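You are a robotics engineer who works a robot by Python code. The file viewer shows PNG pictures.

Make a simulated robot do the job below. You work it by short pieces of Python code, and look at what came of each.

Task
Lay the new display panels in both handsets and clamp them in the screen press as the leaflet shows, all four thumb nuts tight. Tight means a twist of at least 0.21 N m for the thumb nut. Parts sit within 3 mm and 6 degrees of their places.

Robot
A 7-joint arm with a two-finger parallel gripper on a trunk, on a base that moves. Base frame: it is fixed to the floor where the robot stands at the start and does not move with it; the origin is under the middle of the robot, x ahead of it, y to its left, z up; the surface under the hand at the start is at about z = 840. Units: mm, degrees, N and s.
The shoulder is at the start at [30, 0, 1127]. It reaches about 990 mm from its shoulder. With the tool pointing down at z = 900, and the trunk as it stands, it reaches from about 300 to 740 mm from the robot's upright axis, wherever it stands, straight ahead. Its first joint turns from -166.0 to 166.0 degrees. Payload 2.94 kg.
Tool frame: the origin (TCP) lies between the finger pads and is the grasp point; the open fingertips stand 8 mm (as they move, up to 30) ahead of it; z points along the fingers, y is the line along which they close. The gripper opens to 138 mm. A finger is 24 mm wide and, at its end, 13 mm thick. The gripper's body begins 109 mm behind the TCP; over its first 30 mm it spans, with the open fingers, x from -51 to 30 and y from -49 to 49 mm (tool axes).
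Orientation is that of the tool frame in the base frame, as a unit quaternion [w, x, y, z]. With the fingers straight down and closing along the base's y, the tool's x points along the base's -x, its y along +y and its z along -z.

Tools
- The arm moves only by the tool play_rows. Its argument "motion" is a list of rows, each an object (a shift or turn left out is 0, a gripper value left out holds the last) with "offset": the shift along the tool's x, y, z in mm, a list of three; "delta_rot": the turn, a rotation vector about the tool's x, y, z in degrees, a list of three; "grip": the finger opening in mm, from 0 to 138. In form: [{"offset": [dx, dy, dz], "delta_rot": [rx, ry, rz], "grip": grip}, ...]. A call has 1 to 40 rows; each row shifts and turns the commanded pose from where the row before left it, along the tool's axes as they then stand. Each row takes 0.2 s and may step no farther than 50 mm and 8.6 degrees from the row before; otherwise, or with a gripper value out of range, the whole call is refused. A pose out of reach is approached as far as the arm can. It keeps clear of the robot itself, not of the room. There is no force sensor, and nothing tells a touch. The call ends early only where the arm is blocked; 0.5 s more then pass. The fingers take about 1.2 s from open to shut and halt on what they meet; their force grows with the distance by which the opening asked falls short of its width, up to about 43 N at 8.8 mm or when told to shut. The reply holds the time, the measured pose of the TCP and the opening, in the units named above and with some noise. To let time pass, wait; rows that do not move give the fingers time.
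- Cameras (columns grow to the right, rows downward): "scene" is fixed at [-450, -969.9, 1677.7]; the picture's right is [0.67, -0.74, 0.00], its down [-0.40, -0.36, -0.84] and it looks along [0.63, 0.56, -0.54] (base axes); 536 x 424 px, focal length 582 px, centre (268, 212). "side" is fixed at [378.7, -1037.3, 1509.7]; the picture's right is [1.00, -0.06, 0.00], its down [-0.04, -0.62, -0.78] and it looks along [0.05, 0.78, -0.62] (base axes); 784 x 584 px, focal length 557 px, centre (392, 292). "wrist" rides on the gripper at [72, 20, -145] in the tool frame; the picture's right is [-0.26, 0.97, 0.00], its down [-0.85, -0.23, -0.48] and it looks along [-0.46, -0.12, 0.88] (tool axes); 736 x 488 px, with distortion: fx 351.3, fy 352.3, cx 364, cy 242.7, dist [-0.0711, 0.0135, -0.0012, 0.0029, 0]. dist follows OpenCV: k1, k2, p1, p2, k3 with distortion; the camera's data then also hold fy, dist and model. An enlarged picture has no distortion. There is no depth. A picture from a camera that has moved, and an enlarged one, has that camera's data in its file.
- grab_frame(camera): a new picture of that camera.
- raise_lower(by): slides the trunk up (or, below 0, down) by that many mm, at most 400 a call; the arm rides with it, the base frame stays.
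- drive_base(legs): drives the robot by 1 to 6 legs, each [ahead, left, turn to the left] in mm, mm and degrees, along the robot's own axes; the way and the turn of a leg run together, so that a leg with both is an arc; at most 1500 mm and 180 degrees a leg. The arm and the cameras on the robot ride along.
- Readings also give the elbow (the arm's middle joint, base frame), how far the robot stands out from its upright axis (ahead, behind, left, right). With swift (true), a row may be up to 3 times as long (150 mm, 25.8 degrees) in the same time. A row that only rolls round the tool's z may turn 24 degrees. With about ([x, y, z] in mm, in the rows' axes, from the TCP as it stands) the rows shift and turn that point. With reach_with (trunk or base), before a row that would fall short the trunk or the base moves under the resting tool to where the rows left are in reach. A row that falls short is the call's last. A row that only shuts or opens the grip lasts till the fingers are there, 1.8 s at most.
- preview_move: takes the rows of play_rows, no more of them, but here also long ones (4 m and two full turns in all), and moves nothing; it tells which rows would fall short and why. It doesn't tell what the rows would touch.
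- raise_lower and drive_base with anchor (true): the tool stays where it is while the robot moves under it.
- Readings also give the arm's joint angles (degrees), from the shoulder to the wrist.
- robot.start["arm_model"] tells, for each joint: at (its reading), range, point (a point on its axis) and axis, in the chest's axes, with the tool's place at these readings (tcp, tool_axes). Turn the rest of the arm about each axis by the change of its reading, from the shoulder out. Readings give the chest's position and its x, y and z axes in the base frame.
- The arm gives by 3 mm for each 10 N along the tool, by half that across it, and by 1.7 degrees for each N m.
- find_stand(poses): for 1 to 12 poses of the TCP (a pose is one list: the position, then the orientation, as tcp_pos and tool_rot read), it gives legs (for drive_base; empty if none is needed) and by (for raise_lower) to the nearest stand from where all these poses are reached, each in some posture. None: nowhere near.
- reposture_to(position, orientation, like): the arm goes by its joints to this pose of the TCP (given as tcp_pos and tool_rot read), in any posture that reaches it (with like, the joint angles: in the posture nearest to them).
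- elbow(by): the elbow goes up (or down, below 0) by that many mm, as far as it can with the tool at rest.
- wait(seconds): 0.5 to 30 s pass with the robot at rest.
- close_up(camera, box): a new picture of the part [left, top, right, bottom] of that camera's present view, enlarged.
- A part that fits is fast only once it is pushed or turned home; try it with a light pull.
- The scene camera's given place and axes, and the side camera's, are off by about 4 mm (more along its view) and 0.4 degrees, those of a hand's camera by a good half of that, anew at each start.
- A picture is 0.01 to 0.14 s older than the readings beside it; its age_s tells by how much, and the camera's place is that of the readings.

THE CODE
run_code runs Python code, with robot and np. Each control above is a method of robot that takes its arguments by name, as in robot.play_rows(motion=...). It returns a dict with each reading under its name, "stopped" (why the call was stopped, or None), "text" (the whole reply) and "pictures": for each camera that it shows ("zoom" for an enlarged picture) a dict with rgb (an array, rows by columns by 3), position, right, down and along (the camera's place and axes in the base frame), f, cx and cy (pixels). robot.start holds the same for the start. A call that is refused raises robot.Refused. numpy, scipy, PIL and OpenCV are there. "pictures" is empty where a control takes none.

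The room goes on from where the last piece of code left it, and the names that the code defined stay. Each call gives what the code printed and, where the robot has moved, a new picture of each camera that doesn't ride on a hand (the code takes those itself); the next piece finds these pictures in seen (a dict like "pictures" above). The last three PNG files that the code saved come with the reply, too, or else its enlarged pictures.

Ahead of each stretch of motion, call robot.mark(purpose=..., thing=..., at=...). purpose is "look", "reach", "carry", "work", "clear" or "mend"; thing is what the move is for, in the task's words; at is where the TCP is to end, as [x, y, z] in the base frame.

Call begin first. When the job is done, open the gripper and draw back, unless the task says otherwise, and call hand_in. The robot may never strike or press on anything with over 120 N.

Request:
begin()

```text
The code runs in /workdir/runs/start0.
t: 0.0
tcp_pos: [256.0, -233.7, 1132.4]
tool_rot: [0.0, 0.001, 1.0, 0.0]
grip_width: 138.3
joint angles: [16.3, -9.3, -26.4, 117.3, -4.3, 71.0, -41.0]
elbow: [-1.5, -7.6, 1486.4]
trunk travel left (down, up): [-347.0, 107.0]
robot x, y, heading: [-2.3, -1.9, -0.1]
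stands out: [307.0, 283.0, 283.0, 326.0]
chest position: [-0.1, -1.2, 1126.1]
chest axes: [[1.0, 0.0, 0.0], [0.0, 1.0, 0.0], [0.0, 0.0, 1.0]]
at 0 s; pictures: scene, side
```

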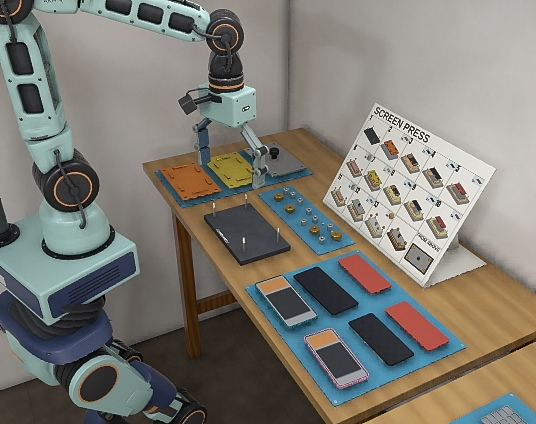

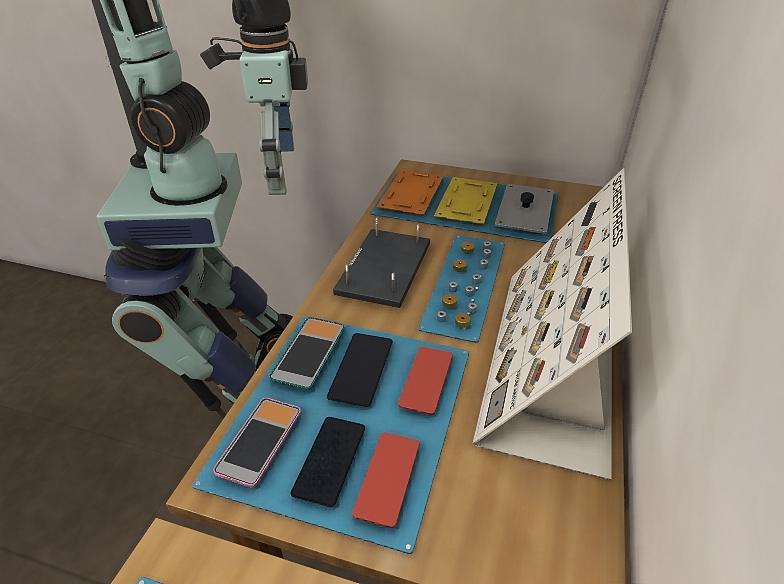

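```python
from PIL import Image
import cv2, json
print(robot.start.keys())
print(robot.start['arm_model'])
def sv(p,name):
    Image.fromarray(np.asarray(p['rgb']).astype(np.uint8)).save(name)
r=robot.close_up(camera='scene',box=[318,95,502,295])
print(r['pictures'].keys()); p=r['pictures']['zoom']; print({k:v for k,v in p.items() if k!='rgb'}, p['rgb'].shape)
sv(p,'a.png')
r=robot.grab_frame(camera='wrist'); p=r['pictures']['wrist']; print({k:v for k,v in p.items() if k!='rgb'}, p['rgb'].shape); sv(p,'b.png')
print(r['text'])
```

```text
dict_keys(['stopped', 'text', 't', 'tcp_pos', 'tool_rot', 'grip_width', 'joint angles', 'elbow', 'trunk travel left (down, up)', 'robot x, y, heading', 'stands out', 'chest position', 'chest axes', 'pictures', 'arm_model'])
{'at': [16.29, -9.31, -26.36, 117.33, -4.35, 71.05, -40.96], 'range': [[-164.0, 164.0], [-84.0, 118.0], [-147.0, 147.0], [2.0, 147.0], [-164.0, 164.0], [-115.0, 115.0], [-172.0, 172.0]], 'point': [[30.0, 0.0, -140.0], [30.0, 0.0, 0.0], [13.2, 4.9, 106.6], [-1.1, -6.7, 360.2], [85.6, -85.4, 356.2], [255.6, -232.9, 279.0], [255.7, -232.9, 209.0]], 'axis': [[0.0, 0.0, -1.0], [0.2806, 0.9598, 0.0], [-0.1552, 0.0454, 0.9868], [0.672, 0.737, 0.0718], [0.7145, -0.6199, -0.3243], [0.6554, 0.7553, 0.0001], [0.0005, -0.0002, -1.0]], 'slides': [False, False, False, False, False, False, False], 'tcp': [255.8, -233.0, 7.0], 'tool_axes': [[-1.0, -0.0002, -0.0005], [-0.0002, 1.0, -0.0002], [0.0005, -0.0002, -1.0]]}
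dict_keys(['zoom'])
{'position': array([-450. , -969.9, 1677.7]), 'right': array([ 0.6678, -0.7443,  0.    ]), 'down': array([-0.3989, -0.3579, -0.8443]), 'along': array([ 0.6284,  0.5638, -0.5359]), 'f': 1234.8, 'cx': -32.2, 'cy': 248.0, 'age_s': 0.019} (424, 536, 3)
{'position': array([ 185.2, -212.7, 1280. ]), 'right': array([ 0.2618,  0.9651, -0.001 ]), 'down': array([ 0.8483, -0.2297,  0.4772]), 'along': array([ 0.4603, -0.1258, -0.8789]), 'f': 351.3, 'cx': 364.0, 'cy': 242.7, 'fy': 352.3, 'dist': array([-0.0711,  0.0135, -0.0012,  0.0029,  0.    ]), 'model': 'radial', 'age_s': 0.041} (488, 736, 3)
taken
at 0 s; pictures: a.png, b.png
```

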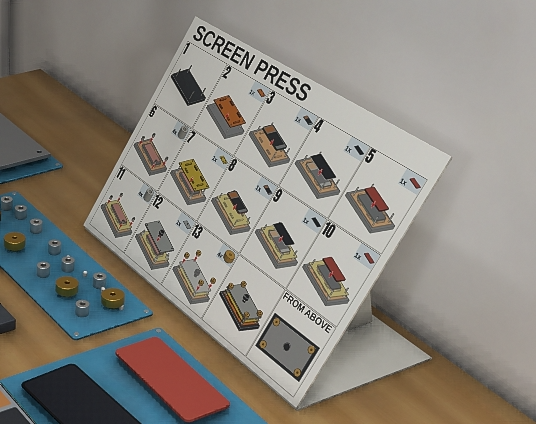

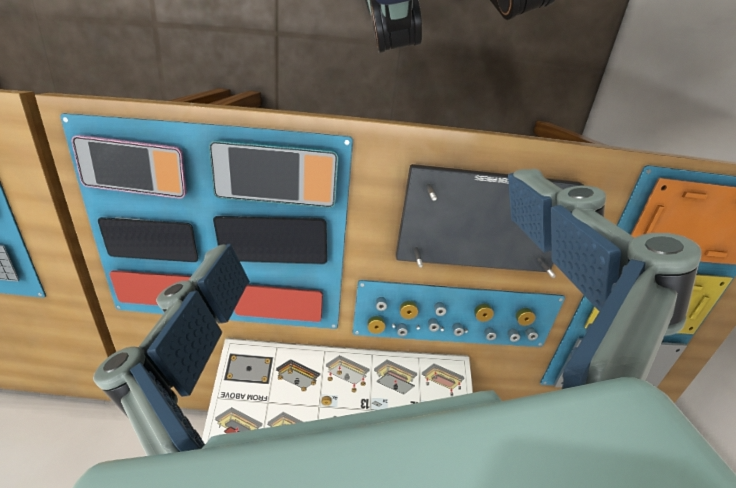

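```python
def zoom(cam,box,name=None,scale=1):
    r=robot.close_up(camera=cam,box=box); p=r['pictures']['zoom']
    if name:
        im=Image.fromarray(np.asarray(p['rgb']).astype(np.uint8))
        if scale!=1: im=im.resize((int(im.width*scale),int(im.height*scale)),Image.LANCZOS)
        im.save(name)
    return p
zoom('scene',[352,110,442,181],'a.png',2)
zoom('scene',[400,135,490,206],'b.png',2)
zoom('scene',[335,150,425,221],'c.png',2)
```

```text
at 0 s; pictures: a.png, b.png, c.png
```

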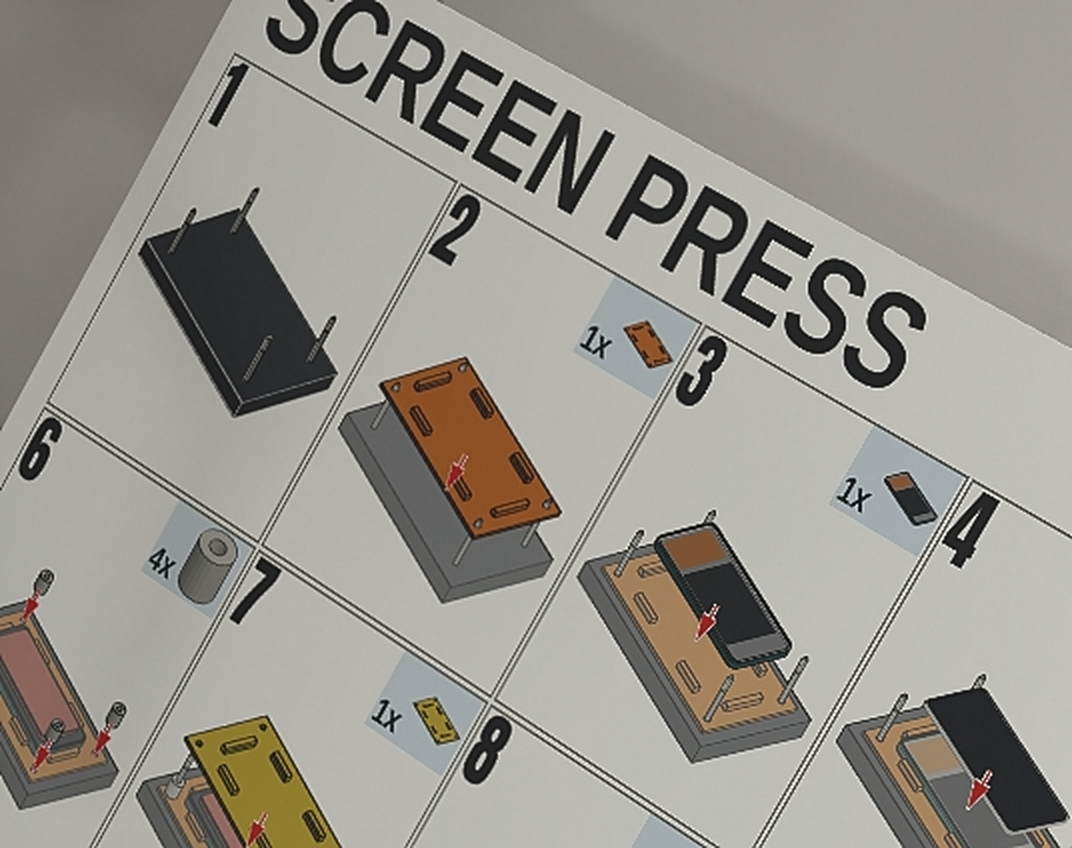

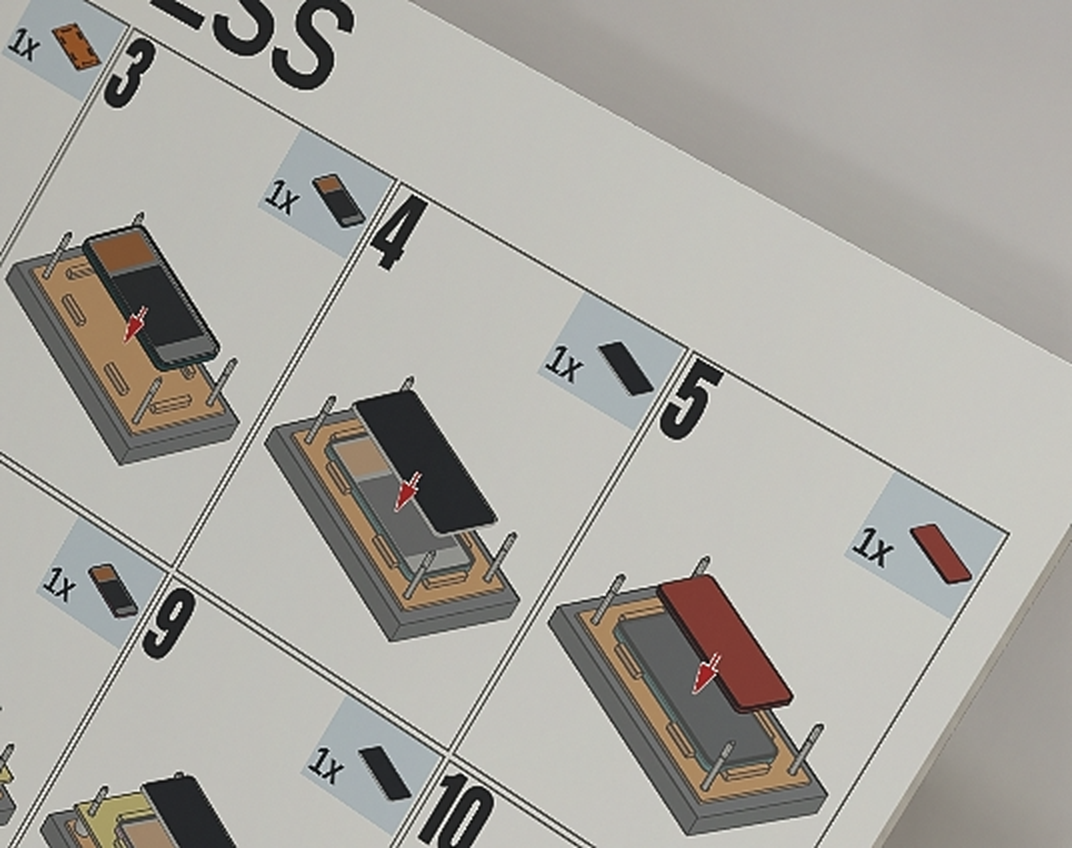

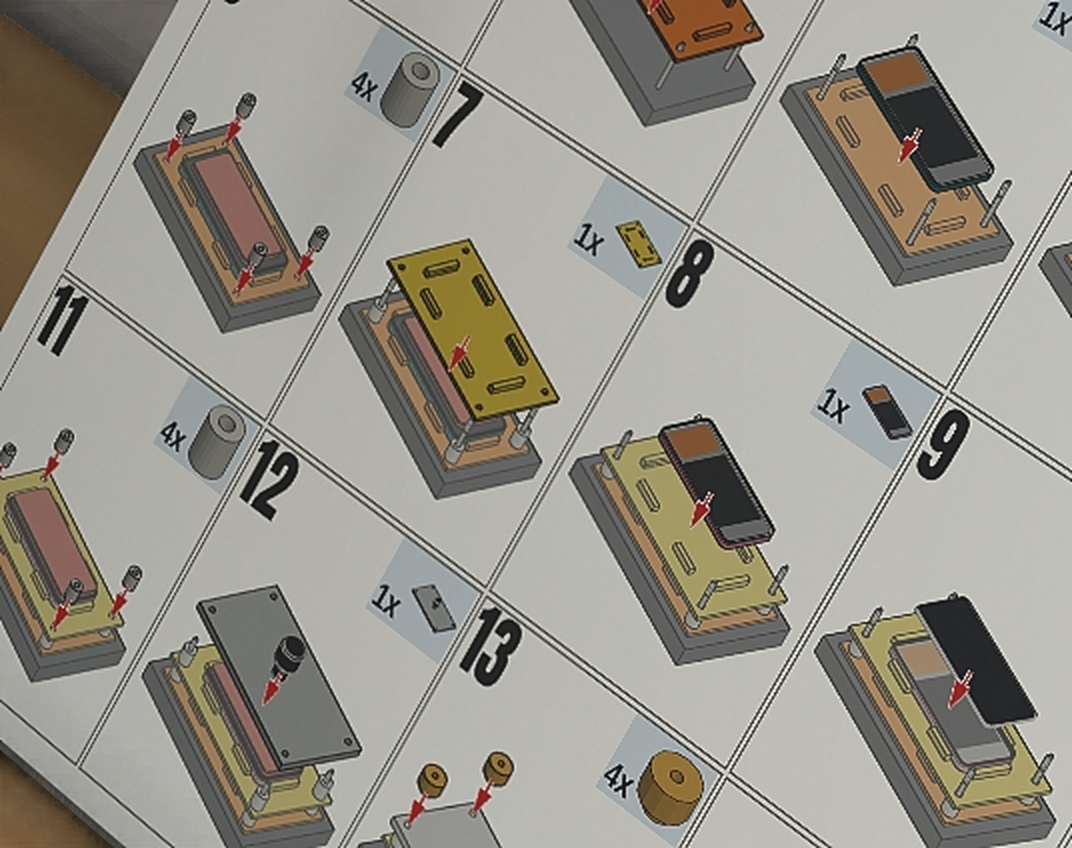

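```python
zoom('scene',[385,175,475,246],'a.png',2)
zoom('scene',[322,180,412,251],'b.png',2)
zoom('scene',[365,215,455,286],'c.png',2)
```

```text
at 0 s; pictures: a.png, b.png, c.png
```

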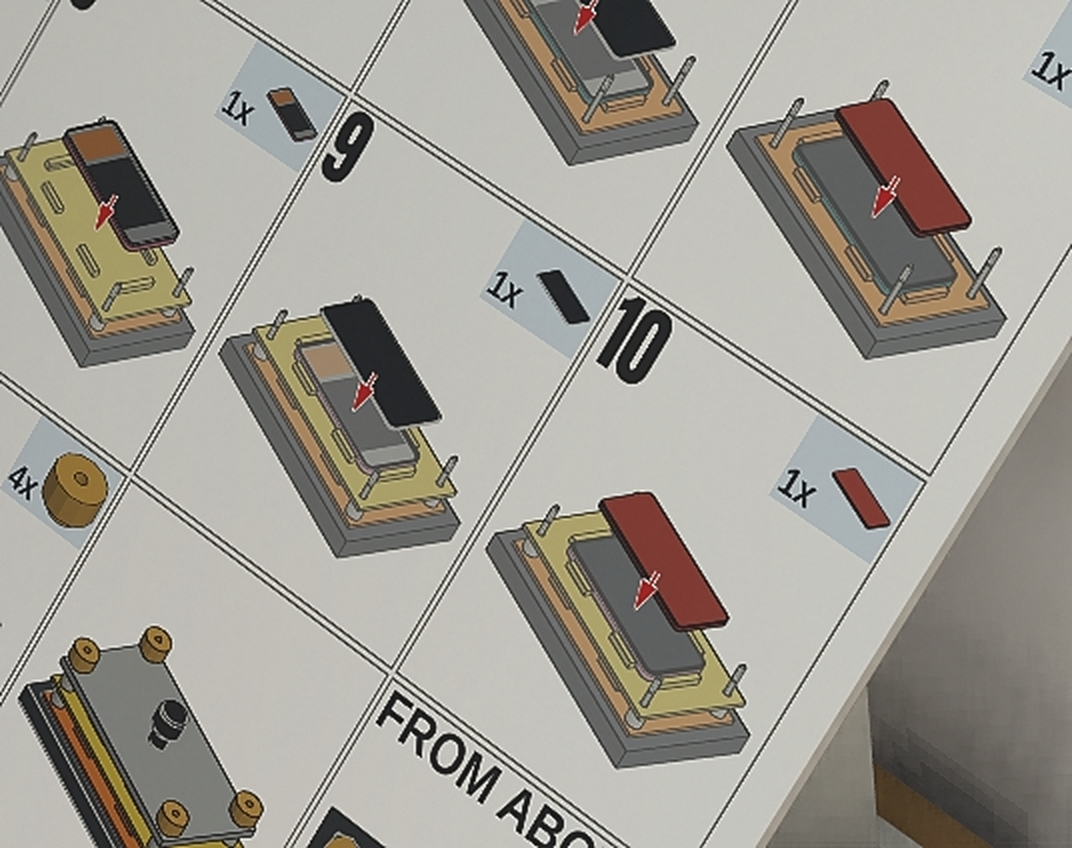

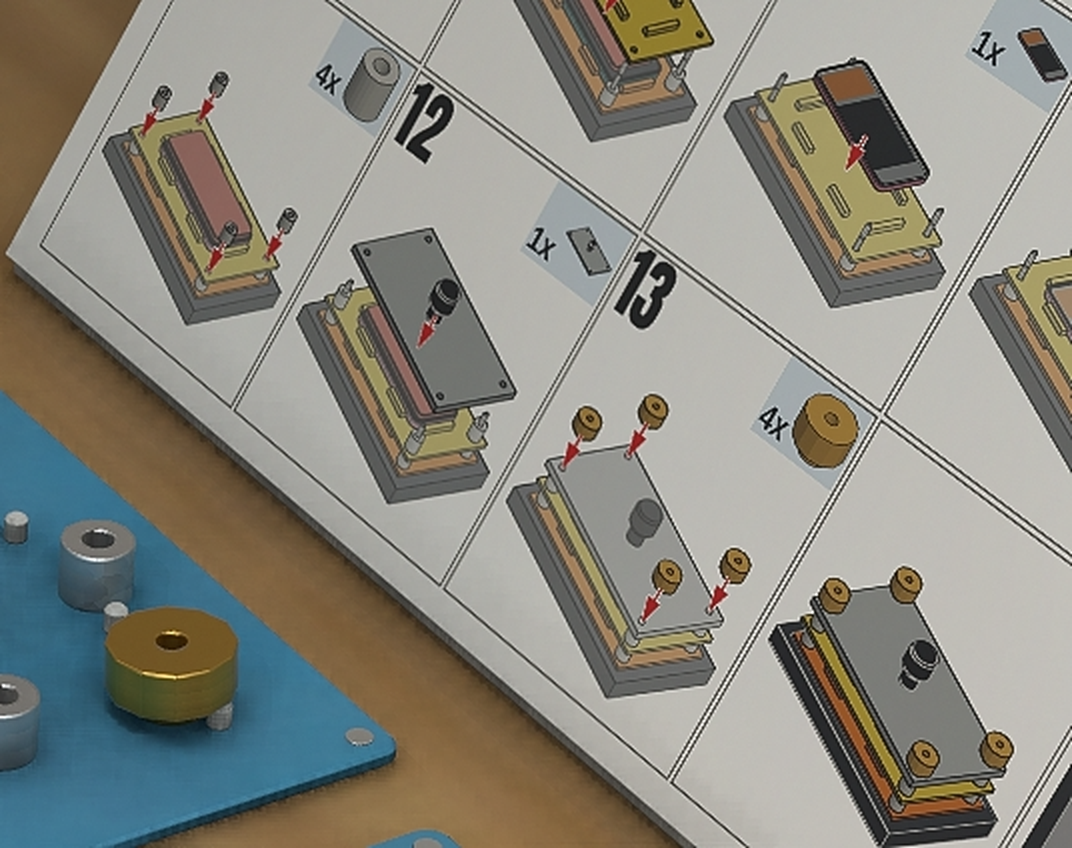

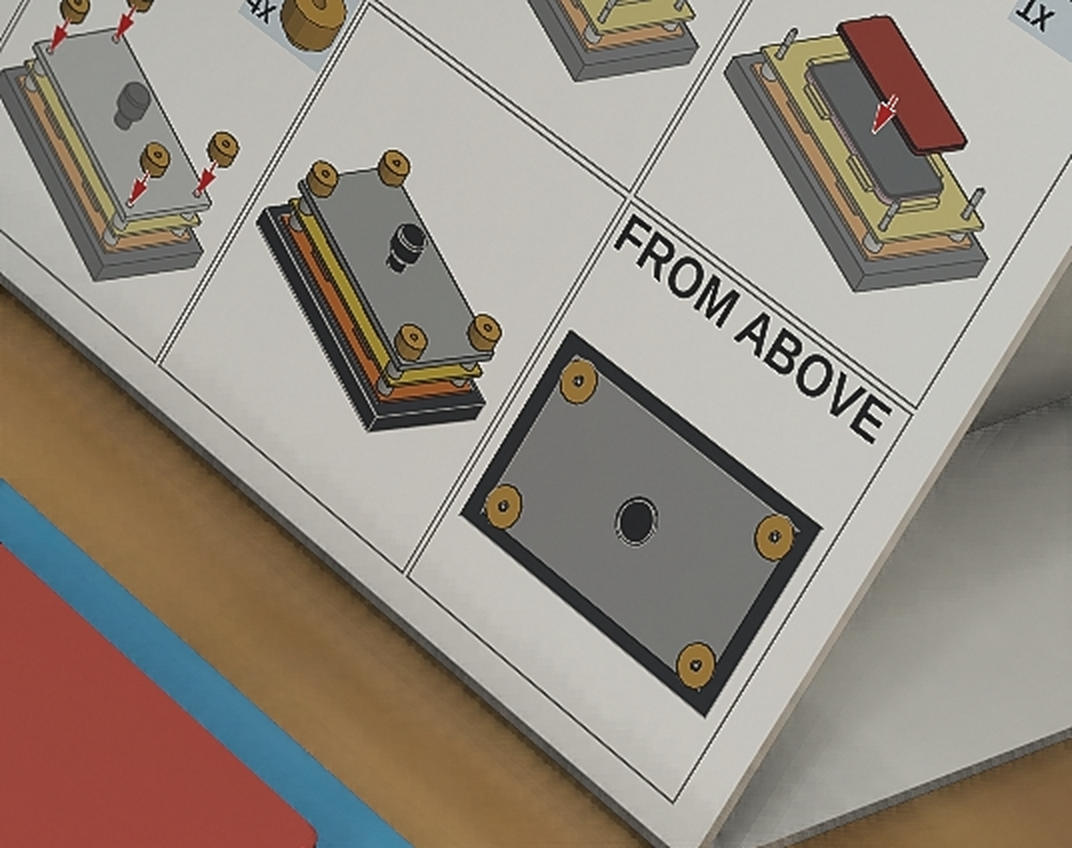

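```python
zoom('side',[365,150,565,299],'a.png',1.6)
zoom('side',[320,205,510,346],'b.png',1.6)
zoom('side',[185,305,475,560],'c.png',1.6)
```

```text
at 0 s; pictures: a.png, b.png, c.png
```

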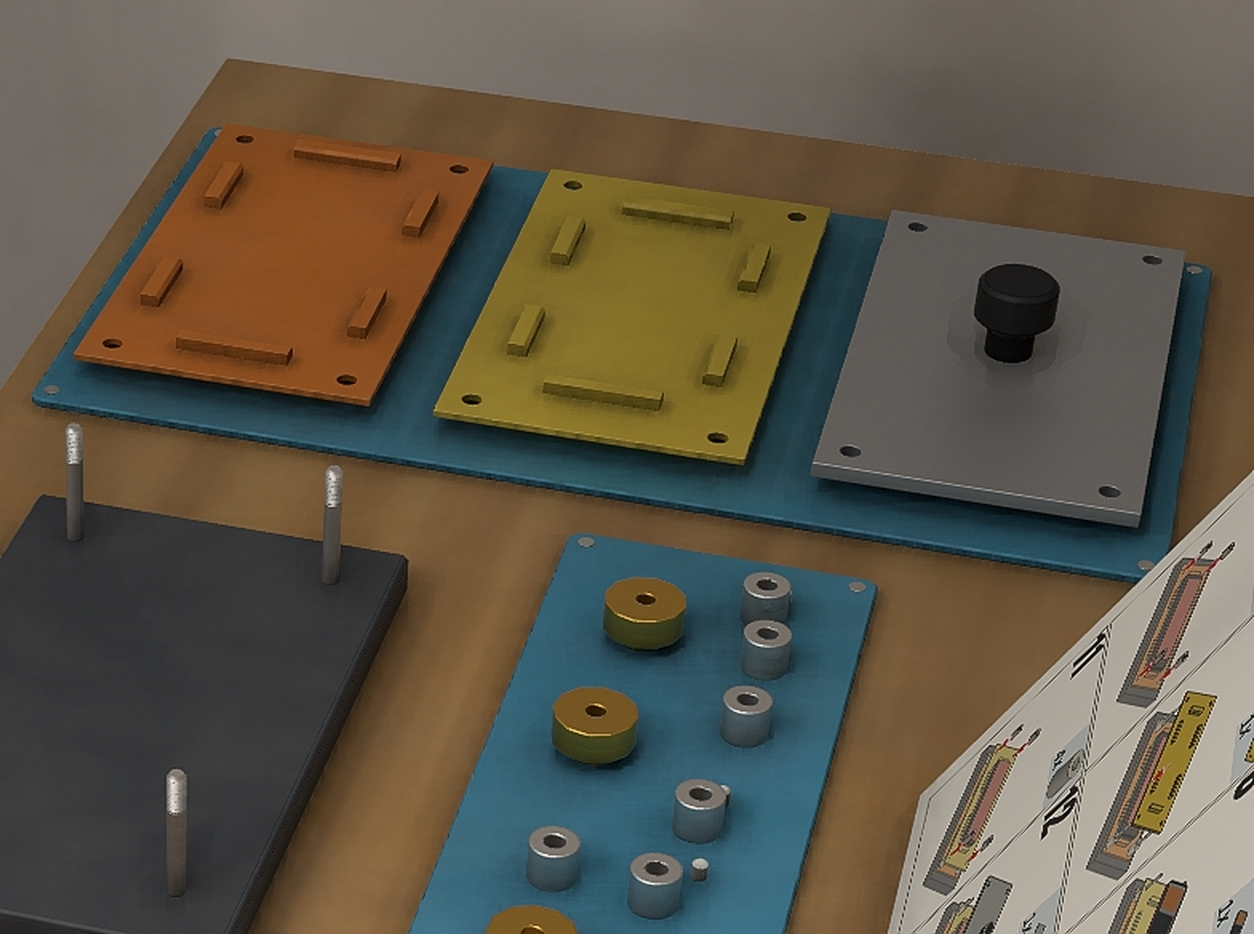

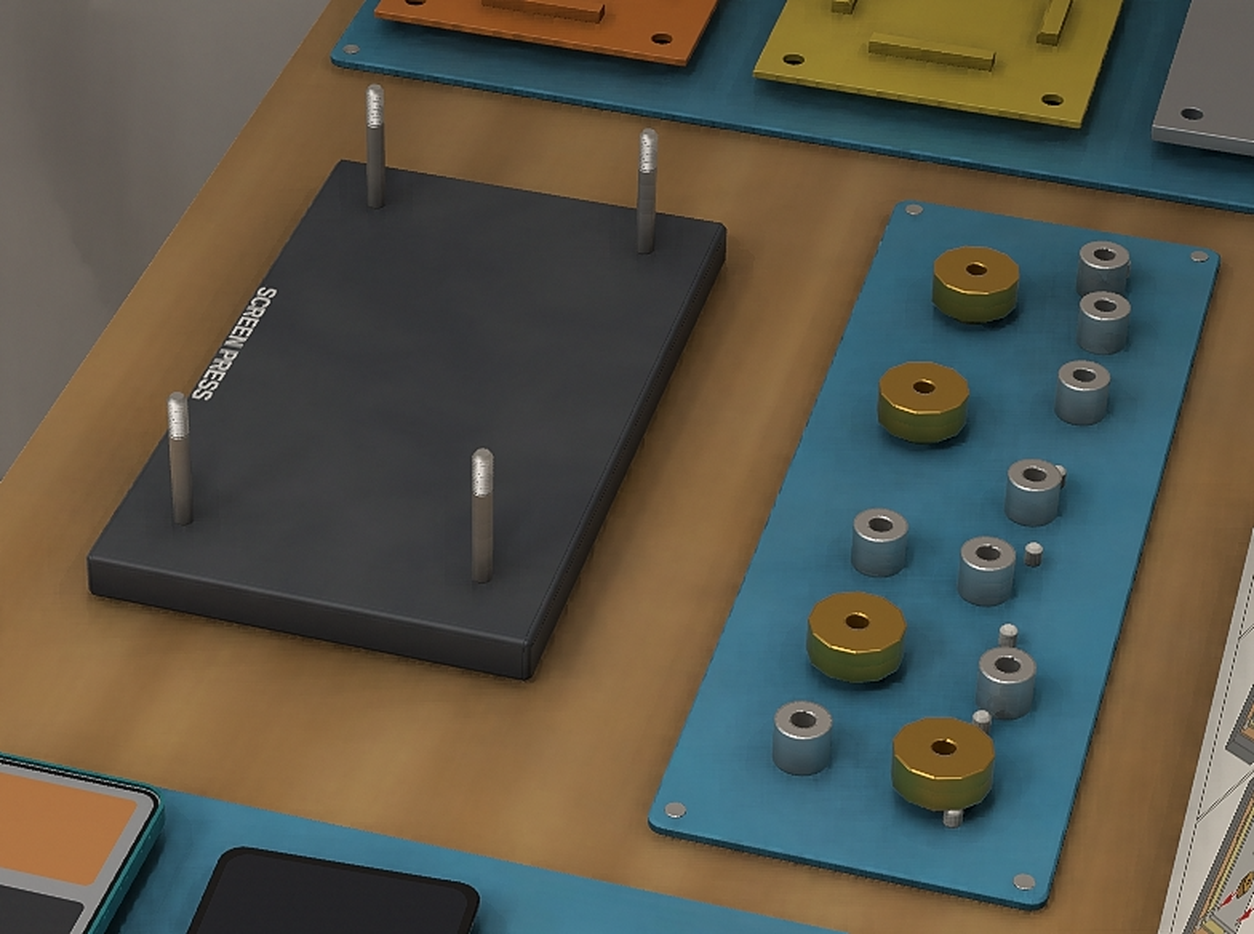

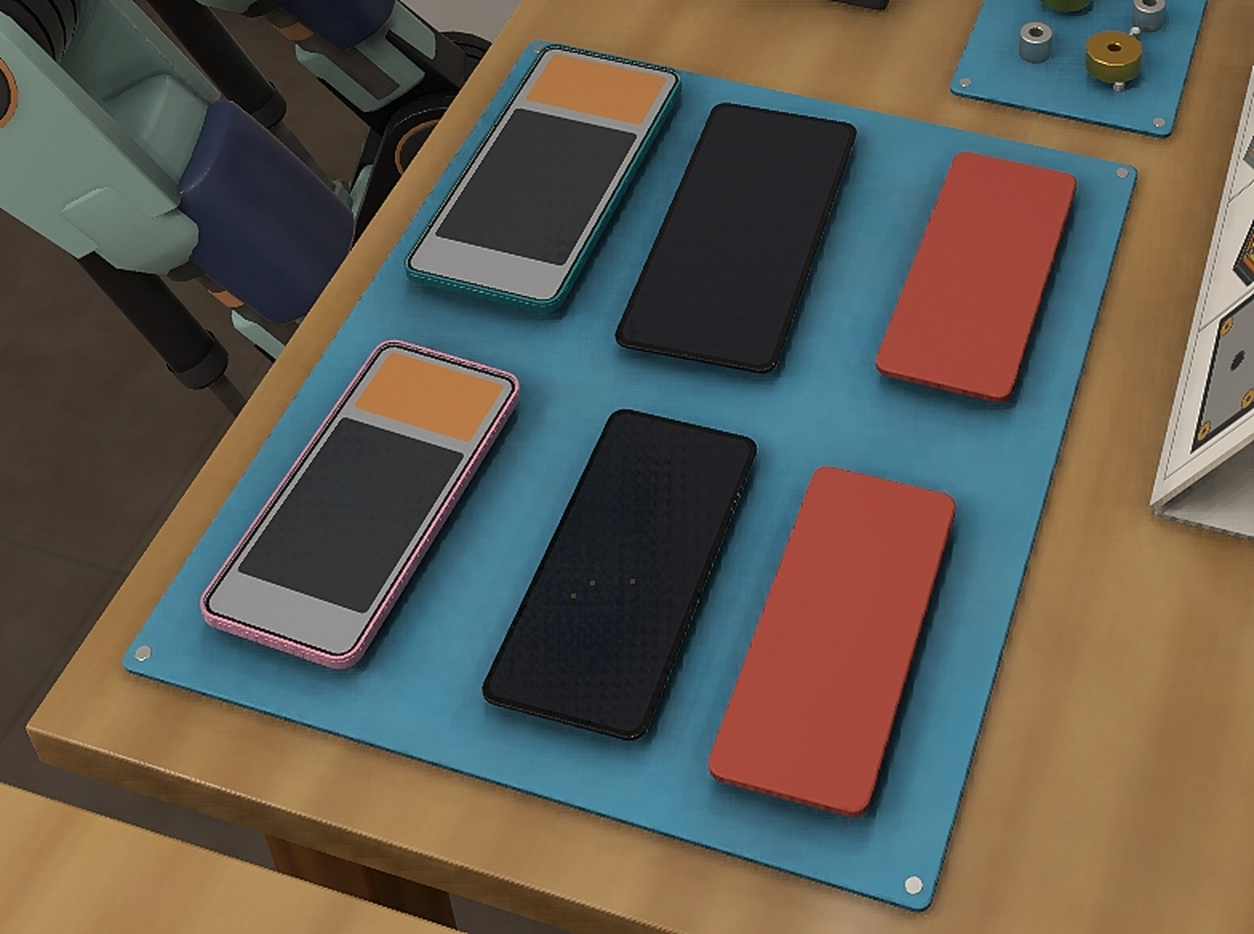

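```python
zoom('scene',[150,120,320,235],'a.png',2)
zoom('scene',[195,170,365,285],'b.png',2)
zoom('scene',[240,240,470,415],'c.png',2)
```

```text
at 0 s; pictures: a.png, b.png, c.png
```

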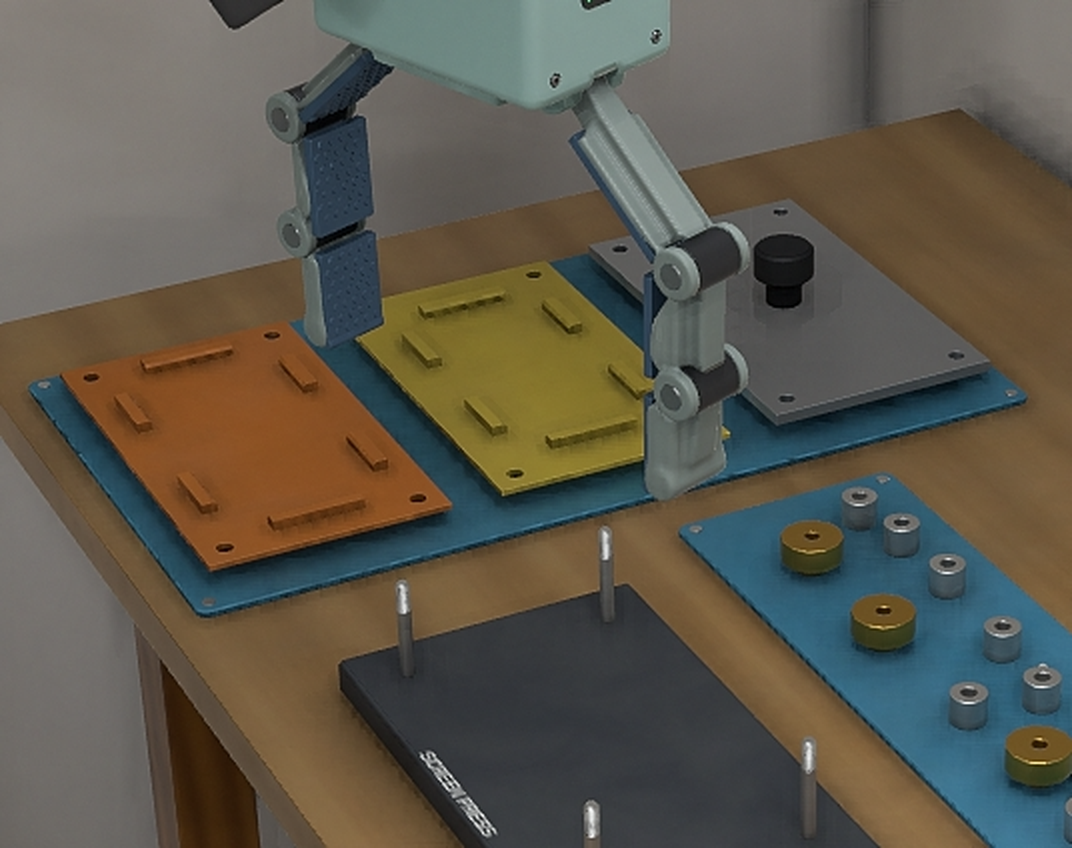

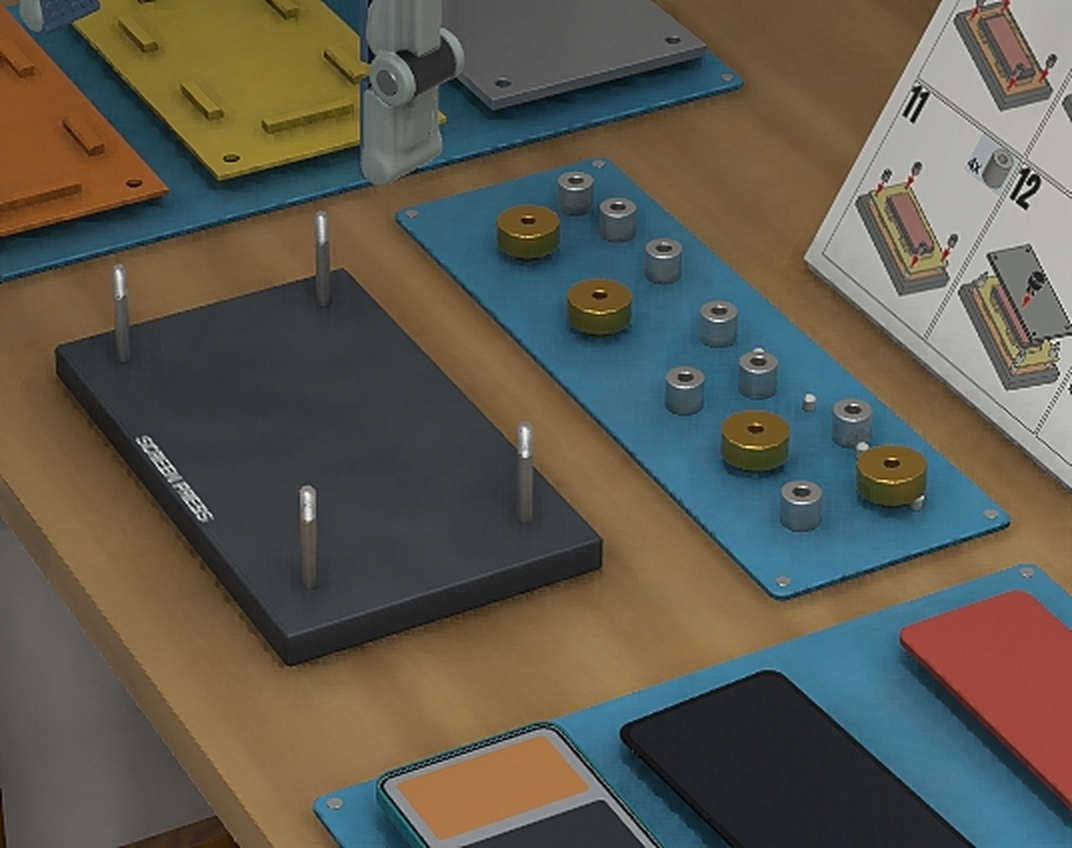

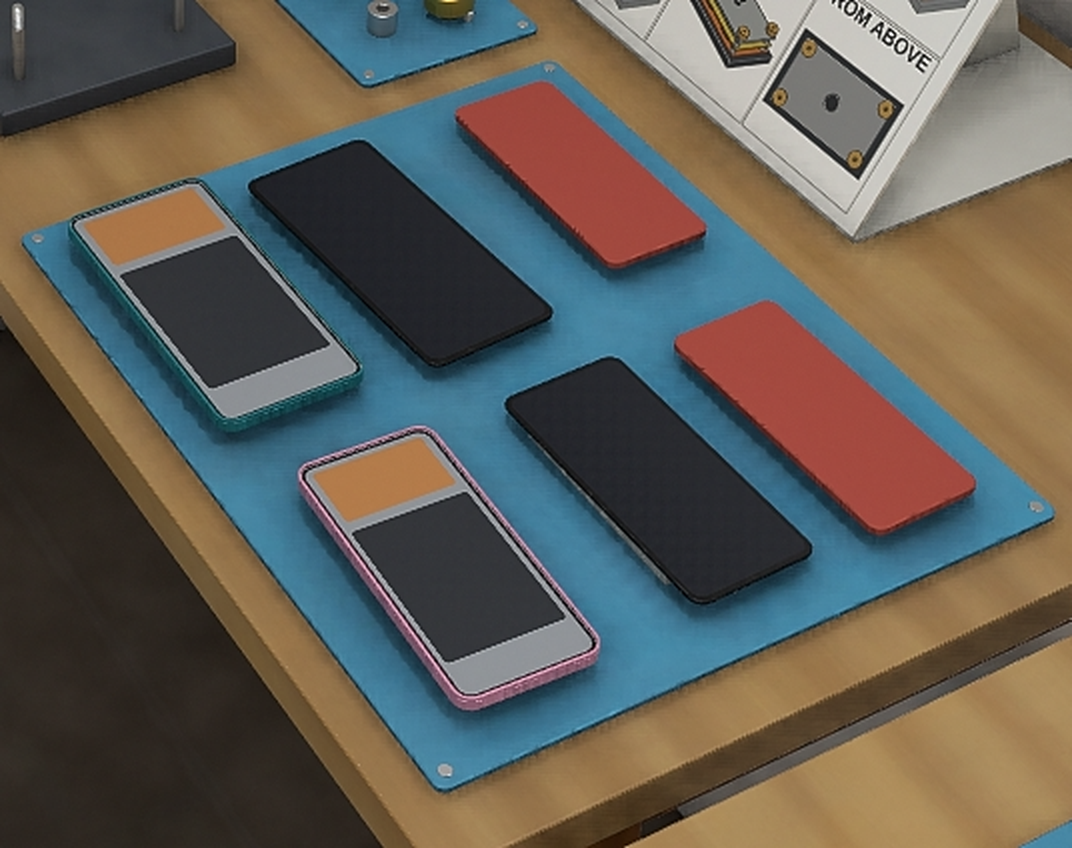

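```python
from scipy.spatial.transform import Rotation as Rot
from scipy.optimize import least_squares
from scipy import ndimage as ndi
np.set_printoptions(precision=2,suppress=True,linewidth=150)
def camR(p): 
    M=np.array([p['right'],p['down'],p['along']],float); U,S,Vt=np.linalg.svd(M); return U@Vt
def ray(p,uv):
    u,v=uv
    if 'dist' in p and p['dist'] is not None:
        K=np.array([[p['f'],0,p['cx']],[0,p.get('fy',p['f']),p['cy']],[0,0,1]])
        x,y=cv2.undistortPoints(np.array([[[u,v]]],float),K,np.array(p['dist'],float))[0,0]
    else: x,y=(u-p['cx'])/p['f'],(v-p['cy'])/p.get('fy',p['f'])
    d=camR(p).T@np.array([x,y,1.]); return np.array(p['position'],float),d/np.linalg.norm(d)
def tri(rays):
    A=np.zeros((3,3));b=np.zeros(3)
    for o,d in rays:
        M=np.eye(3)-np.outer(d,d);A+=M;b+=M@o
    X=np.linalg.solve(A,b); return X,[np.linalg.norm(np.cross(X-o,d)) for o,d in rays]
sa=zoom('side',[365,150,565,299]); sb=zoom('side',[320,205,510,346]); sc=zoom('side',[185,305,475,560])
ca=zoom('scene',[150,120,320,235]); cb=zoom('scene',[195,170,365,285]); cc=zoom('scene',[240,240,470,415])
pts={'o_fl':(sa,(244,139),ca,(91,377)),'o_fr':(sa,(458,169),ca,(271,335)),'o_nl':(sa,(112,343),ca,(224,547)),'o_nr':(sa,(346,380),ca,(417,498)),
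'y_fr':(sa,(797,216),ca,(533,274)),'y_nl':(sa,(471,399),ca,(514,473)),
'l_fl':(sa,(917,226),ca,(620,248)),'l_fr':(sa,(1151,260),ca,(780,211)),'l_nl':(sa,(850,451),ca,(786,398)),'l_nr':(sa,(1108,491),ca,(956,355)),
'A_nl':(sa,(51,390),ca,(208,602)),'A_nr':(sa,(1146,565),ca,(1010,394)),'A_fl':(sa,(217,131),ca,(43,384)),
't_fl':(sb,(375,87),cb,(119,265)),'t_fr':(sb,(649,131),cb,(321,212)),'t_nl':(sb,(177,394),cb,(308,487)),'t_nr':(sb,(483,451),cb,(525,423)),
'b_fl':(sb,(375,202),cb,(124,356)),'b_fr':(sb,(645,248),cb,(324,301)),'b_nl':(sb,(182,518),cb,(310,583)),'b_nr':(sb,(482,577),cb,(526,518)),
'B_fl':(sb,(913,209),cb,(411,214)),'B_fr':(sb,(1198,257),cb,(598,164)),'B_nl':(sb,(675,810),cb,(782,582)),'B_nr':(sb,(1024,882),cb,(991,513)),
'C_nl':(sc,(143,653),cc,(445,770)),'C_nr':(sc,(913,885),cc,(1036,506)),'C_fr':(sc,(1122,173),cc,(548,68)),
'n1':(sb,(976,269),cb,(528,220)),'n2':(sb,(924,386),cb,(600,294)),'n3':(sb,(857,621),cb,(756,429)),'n4':(sb,(943,747),cb,(891,463)),
's1':(sb,(1105,254),cb,(575,181)),'s2':(sb,(1105,305),cb,(618,207)),'s3':(sb,(1084,375),cb,(664,247)),'s4':(sb,(1034,474),cb,(719,310)),
's5':(sb,(881,524),cb,(685,376)),'s6':(sb,(988,552),cb,(758,361)),'s7':(sb,(1007,664),cb,(852,409)),'s8':(sb,(803,719),cb,(801,491)),
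'teal_batt_nl':(sc,(436,234),cc,(208,389)),'teal_batt_nr':(sc,(562,266),cc,(330,344)),'teal_batt_fl':(sc,(513,108),cc,(120,272)),'teal_batt_fr':(sc,(638,135),cc,(238,235)),
'pink_batt_nl':(sc,(237,571),cc,(446,662)),'pink_batt_nr':(sc,(367,614),cc,(567,617)),'pink_batt_fl':(sc,(345,417),cc,(351,532)),'pink_batt_fr':(sc,(465,453),cc,(468,491)),
}
P0={}
for k,(a,ua,b,ub) in pts.items():
    X,e=tri([ray(a,(np.array(ua)+.5)/1.6-.5),ray(b,(np.array(ub)+.5)/2-.5)]);P0[k]=X;print(k,X,np.round(e,1))
for i in range(5):
    r=robot.grab_frame(camera='wrist'); print({k:v for k,v in r.items() if k not in('pictures',)}, r['pictures']['wrist']['position'],r['pictures']['wrist']['along'])
```

```text
o_fl [487.59 287.59 850.57] [0. 0.]
o_fr [572.95 255.64 850.7 ] [0.1 0.1]
o_nl [425.16 121.51 850.81] [0.1 0.1]
o_nr [510.52  88.67 851.22] [0.3 0.3]
y_fr [702.98 206.1  851.4 ] [0.3 0.3]
y_nl [554.96  71.76 851.57] [0.3 0.3]
l_fl [746.8  187.81 855.46] [0.5 0.5]
l_fr [831.55 155.32 855.62] [0.9 0.9]
l_nl [684.74  22.03 855.27] [0.6 0.6]
l_nr [768.94 -11.55 856.47] [0.7 0.7]
A_nl [401.4  106.17 840.02] [0.1 0.1]
A_nr [777.43 -38.12 842.11] [0.2 0.2]
A_fl [478.17 313.19 841.61] [0.3 0.3]
t_fl [406.64 -14.46 897.15] [0.5 0.5]
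t_fr [491.89 -46.65 897.38] [0.5 0.5]
t_nl [ 343.92 -181.5   897.88] [0.1 0.1]
t_nr [ 429.3  -213.84  898.09] [0.3 0.3]
b_fl [405.86 -15.12 853.82] [0.4 0.4]
b_fr [491.83 -47.28 853.86] [0.6 0.6]
b_nl [ 343.22 -181.99  854.07] [0.4 0.4]
b_nr [ 429.01 -215.22  854.46] [0.4 0.4]
B_fl [585.27 -11.19 841.54] [0.2 0.2]
B_fr [673.95 -45.66 842.17] [0.5 0.5]
B_nl [ 475.75 -304.34  842.4 ] [0.1 0.1]
B_nr [ 564.45 -339.13  844.03] [0.4 0.4]
C_nl [ 143.28 -597.35  842.55] [0.4 0.4]
C_nr [ 417.74 -702.26  845.96] [0.5 0.5]
C_fr [ 541.67 -370.92  843.03] [0.4 0.4]
n1 [595.02 -71.77 857.88] [0.4 0.4]
n2 [ 568.49 -135.1   858.49] [0.4 0.4]
n3 [ 532.22 -246.73  858.6 ] [0.2 0.2]
n4 [ 547.68 -301.82  859.34] [0.4 0.4]
s1 [638.72 -61.5  854.87] [0.3 0.3]
s2 [632.85 -91.34 855.71] [0.3 0.3]
s3 [ 619.08 -128.76  856.15] [0.6 0.6]
s4 [ 594.69 -178.42  856.41] [0.4 0.4]
s5 [ 546.12 -199.36  856.08] [0.4 0.4]
s6 [ 574.86 -214.63  856.25] [0.3 0.3]
s7 [ 571.61 -265.1   856.58] [0.4 0.4]
s8 [ 512.27 -284.74  856.38] [0.4 0.4]
teal_batt_nl [ 231.9  -403.23  854.63] [0.2 0.2]
teal_batt_nr [ 288.42 -426.66  856.48] [0.2 0.2]
teal_batt_fl [ 260.49 -325.96  857.97] [0.7 0.7]
teal_batt_fr [ 319.09 -347.25  856.46] [0.1 0.1]
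pink_batt_nl [ 175.7  -573.2   856.14] [0.1 0.1]
pink_batt_nr [ 226.37 -595.    856.33] [0.4 0.4]
pink_batt_fl [ 205.89 -502.79  855.43] [0.2 0.2]
pink_batt_fr [ 255.72 -525.37  857.23] [0.6 0.6]
{'stopped': None, 'text': 'taken', 'taken': ''} [ 185.2 -212.7 1280. ] [ 0.46 -0.13 -0.88]
{'stopped': None, 'text': 'taken', 'taken': ''} [ 185.2 -212.7 1280. ] [ 0.46 -0.13 -0.88]
{'stopped': None, 'text': 'taken', 'taken': ''} [ 185.2 -212.7 1280. ] [ 0.46 -0.13 -0.88]
{'stopped': None, 'text': 'taken', 'taken': ''} [ 185.2 -212.7 1280. ] [ 0.46 -0.13 -0.88]
{'stopped': None, 'text': 'taken', 'taken': ''} [ 185.2 -212.7 1280. ] [ 0.46 -0.13 -0.88]
at 0 s; pictures: 019_zoom.png, 020_zoom.png, 021_zoom.png
```

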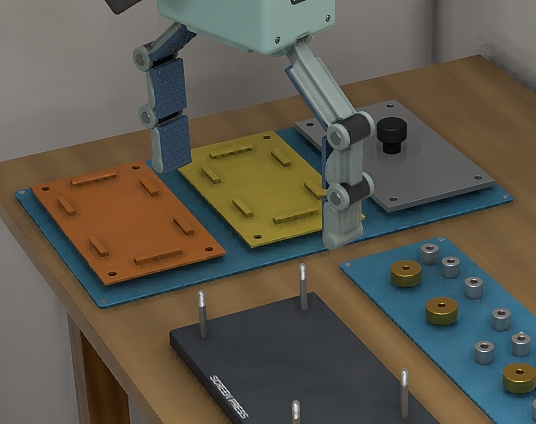

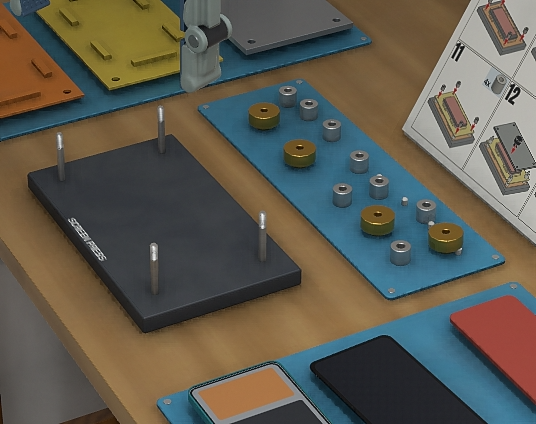

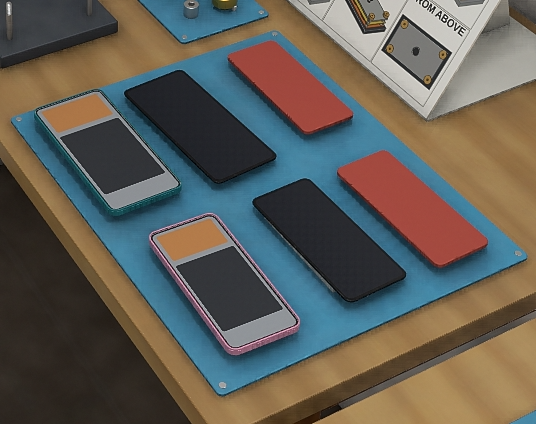

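```python
w1=zoom('wrist',[340,150,580,360],'a.png',1.6); print({k:v for k,v in w1.items() if k!='rgb'},w1['rgb'].shape)
w2=zoom('wrist',[50,100,360,340],'b.png',1.6); print({k:v for k,v in w2.items() if k!='rgb'})
w3=zoom('wrist',[560,150,736,390],'c.png',1.6); print({k:v for k,v in w3.items() if k!='rgb'})
```

```text
{'position': array([ 185.2, -212.7, 1280. ]), 'right': array([ 0.26,  0.97, -0.  ]), 'down': array([ 0.85, -0.23,  0.48]), 'along': array([ 0.46, -0.13, -0.88]), 'f': 792.6, 'cx': 144.8, 'cy': 213.6, 'age_s': 0.041} (486, 736, 3)
{'position': array([ 185.2, -212.7, 1280. ]), 'right': array([ 0.26,  0.97, -0.  ]), 'down': array([ 0.85, -0.23,  0.48]), 'along': array([ 0.46, -0.13, -0.88]), 'f': 667.4, 'cx': 692.5, 'cy': 288.5, 'age_s': 0.041}
{'position': array([ 185.2, -212.7, 1280. ]), 'right': array([ 0.26,  0.97, -0.  ]), 'down': array([ 0.85, -0.23,  0.48]), 'along': array([ 0.46, -0.13, -0.88]), 'f': 665.3, 'cx': -50.6, 'cy': 185.7, 'age_s': 0.041}
at 0 s; pictures: a.png, b.png, c.png
```

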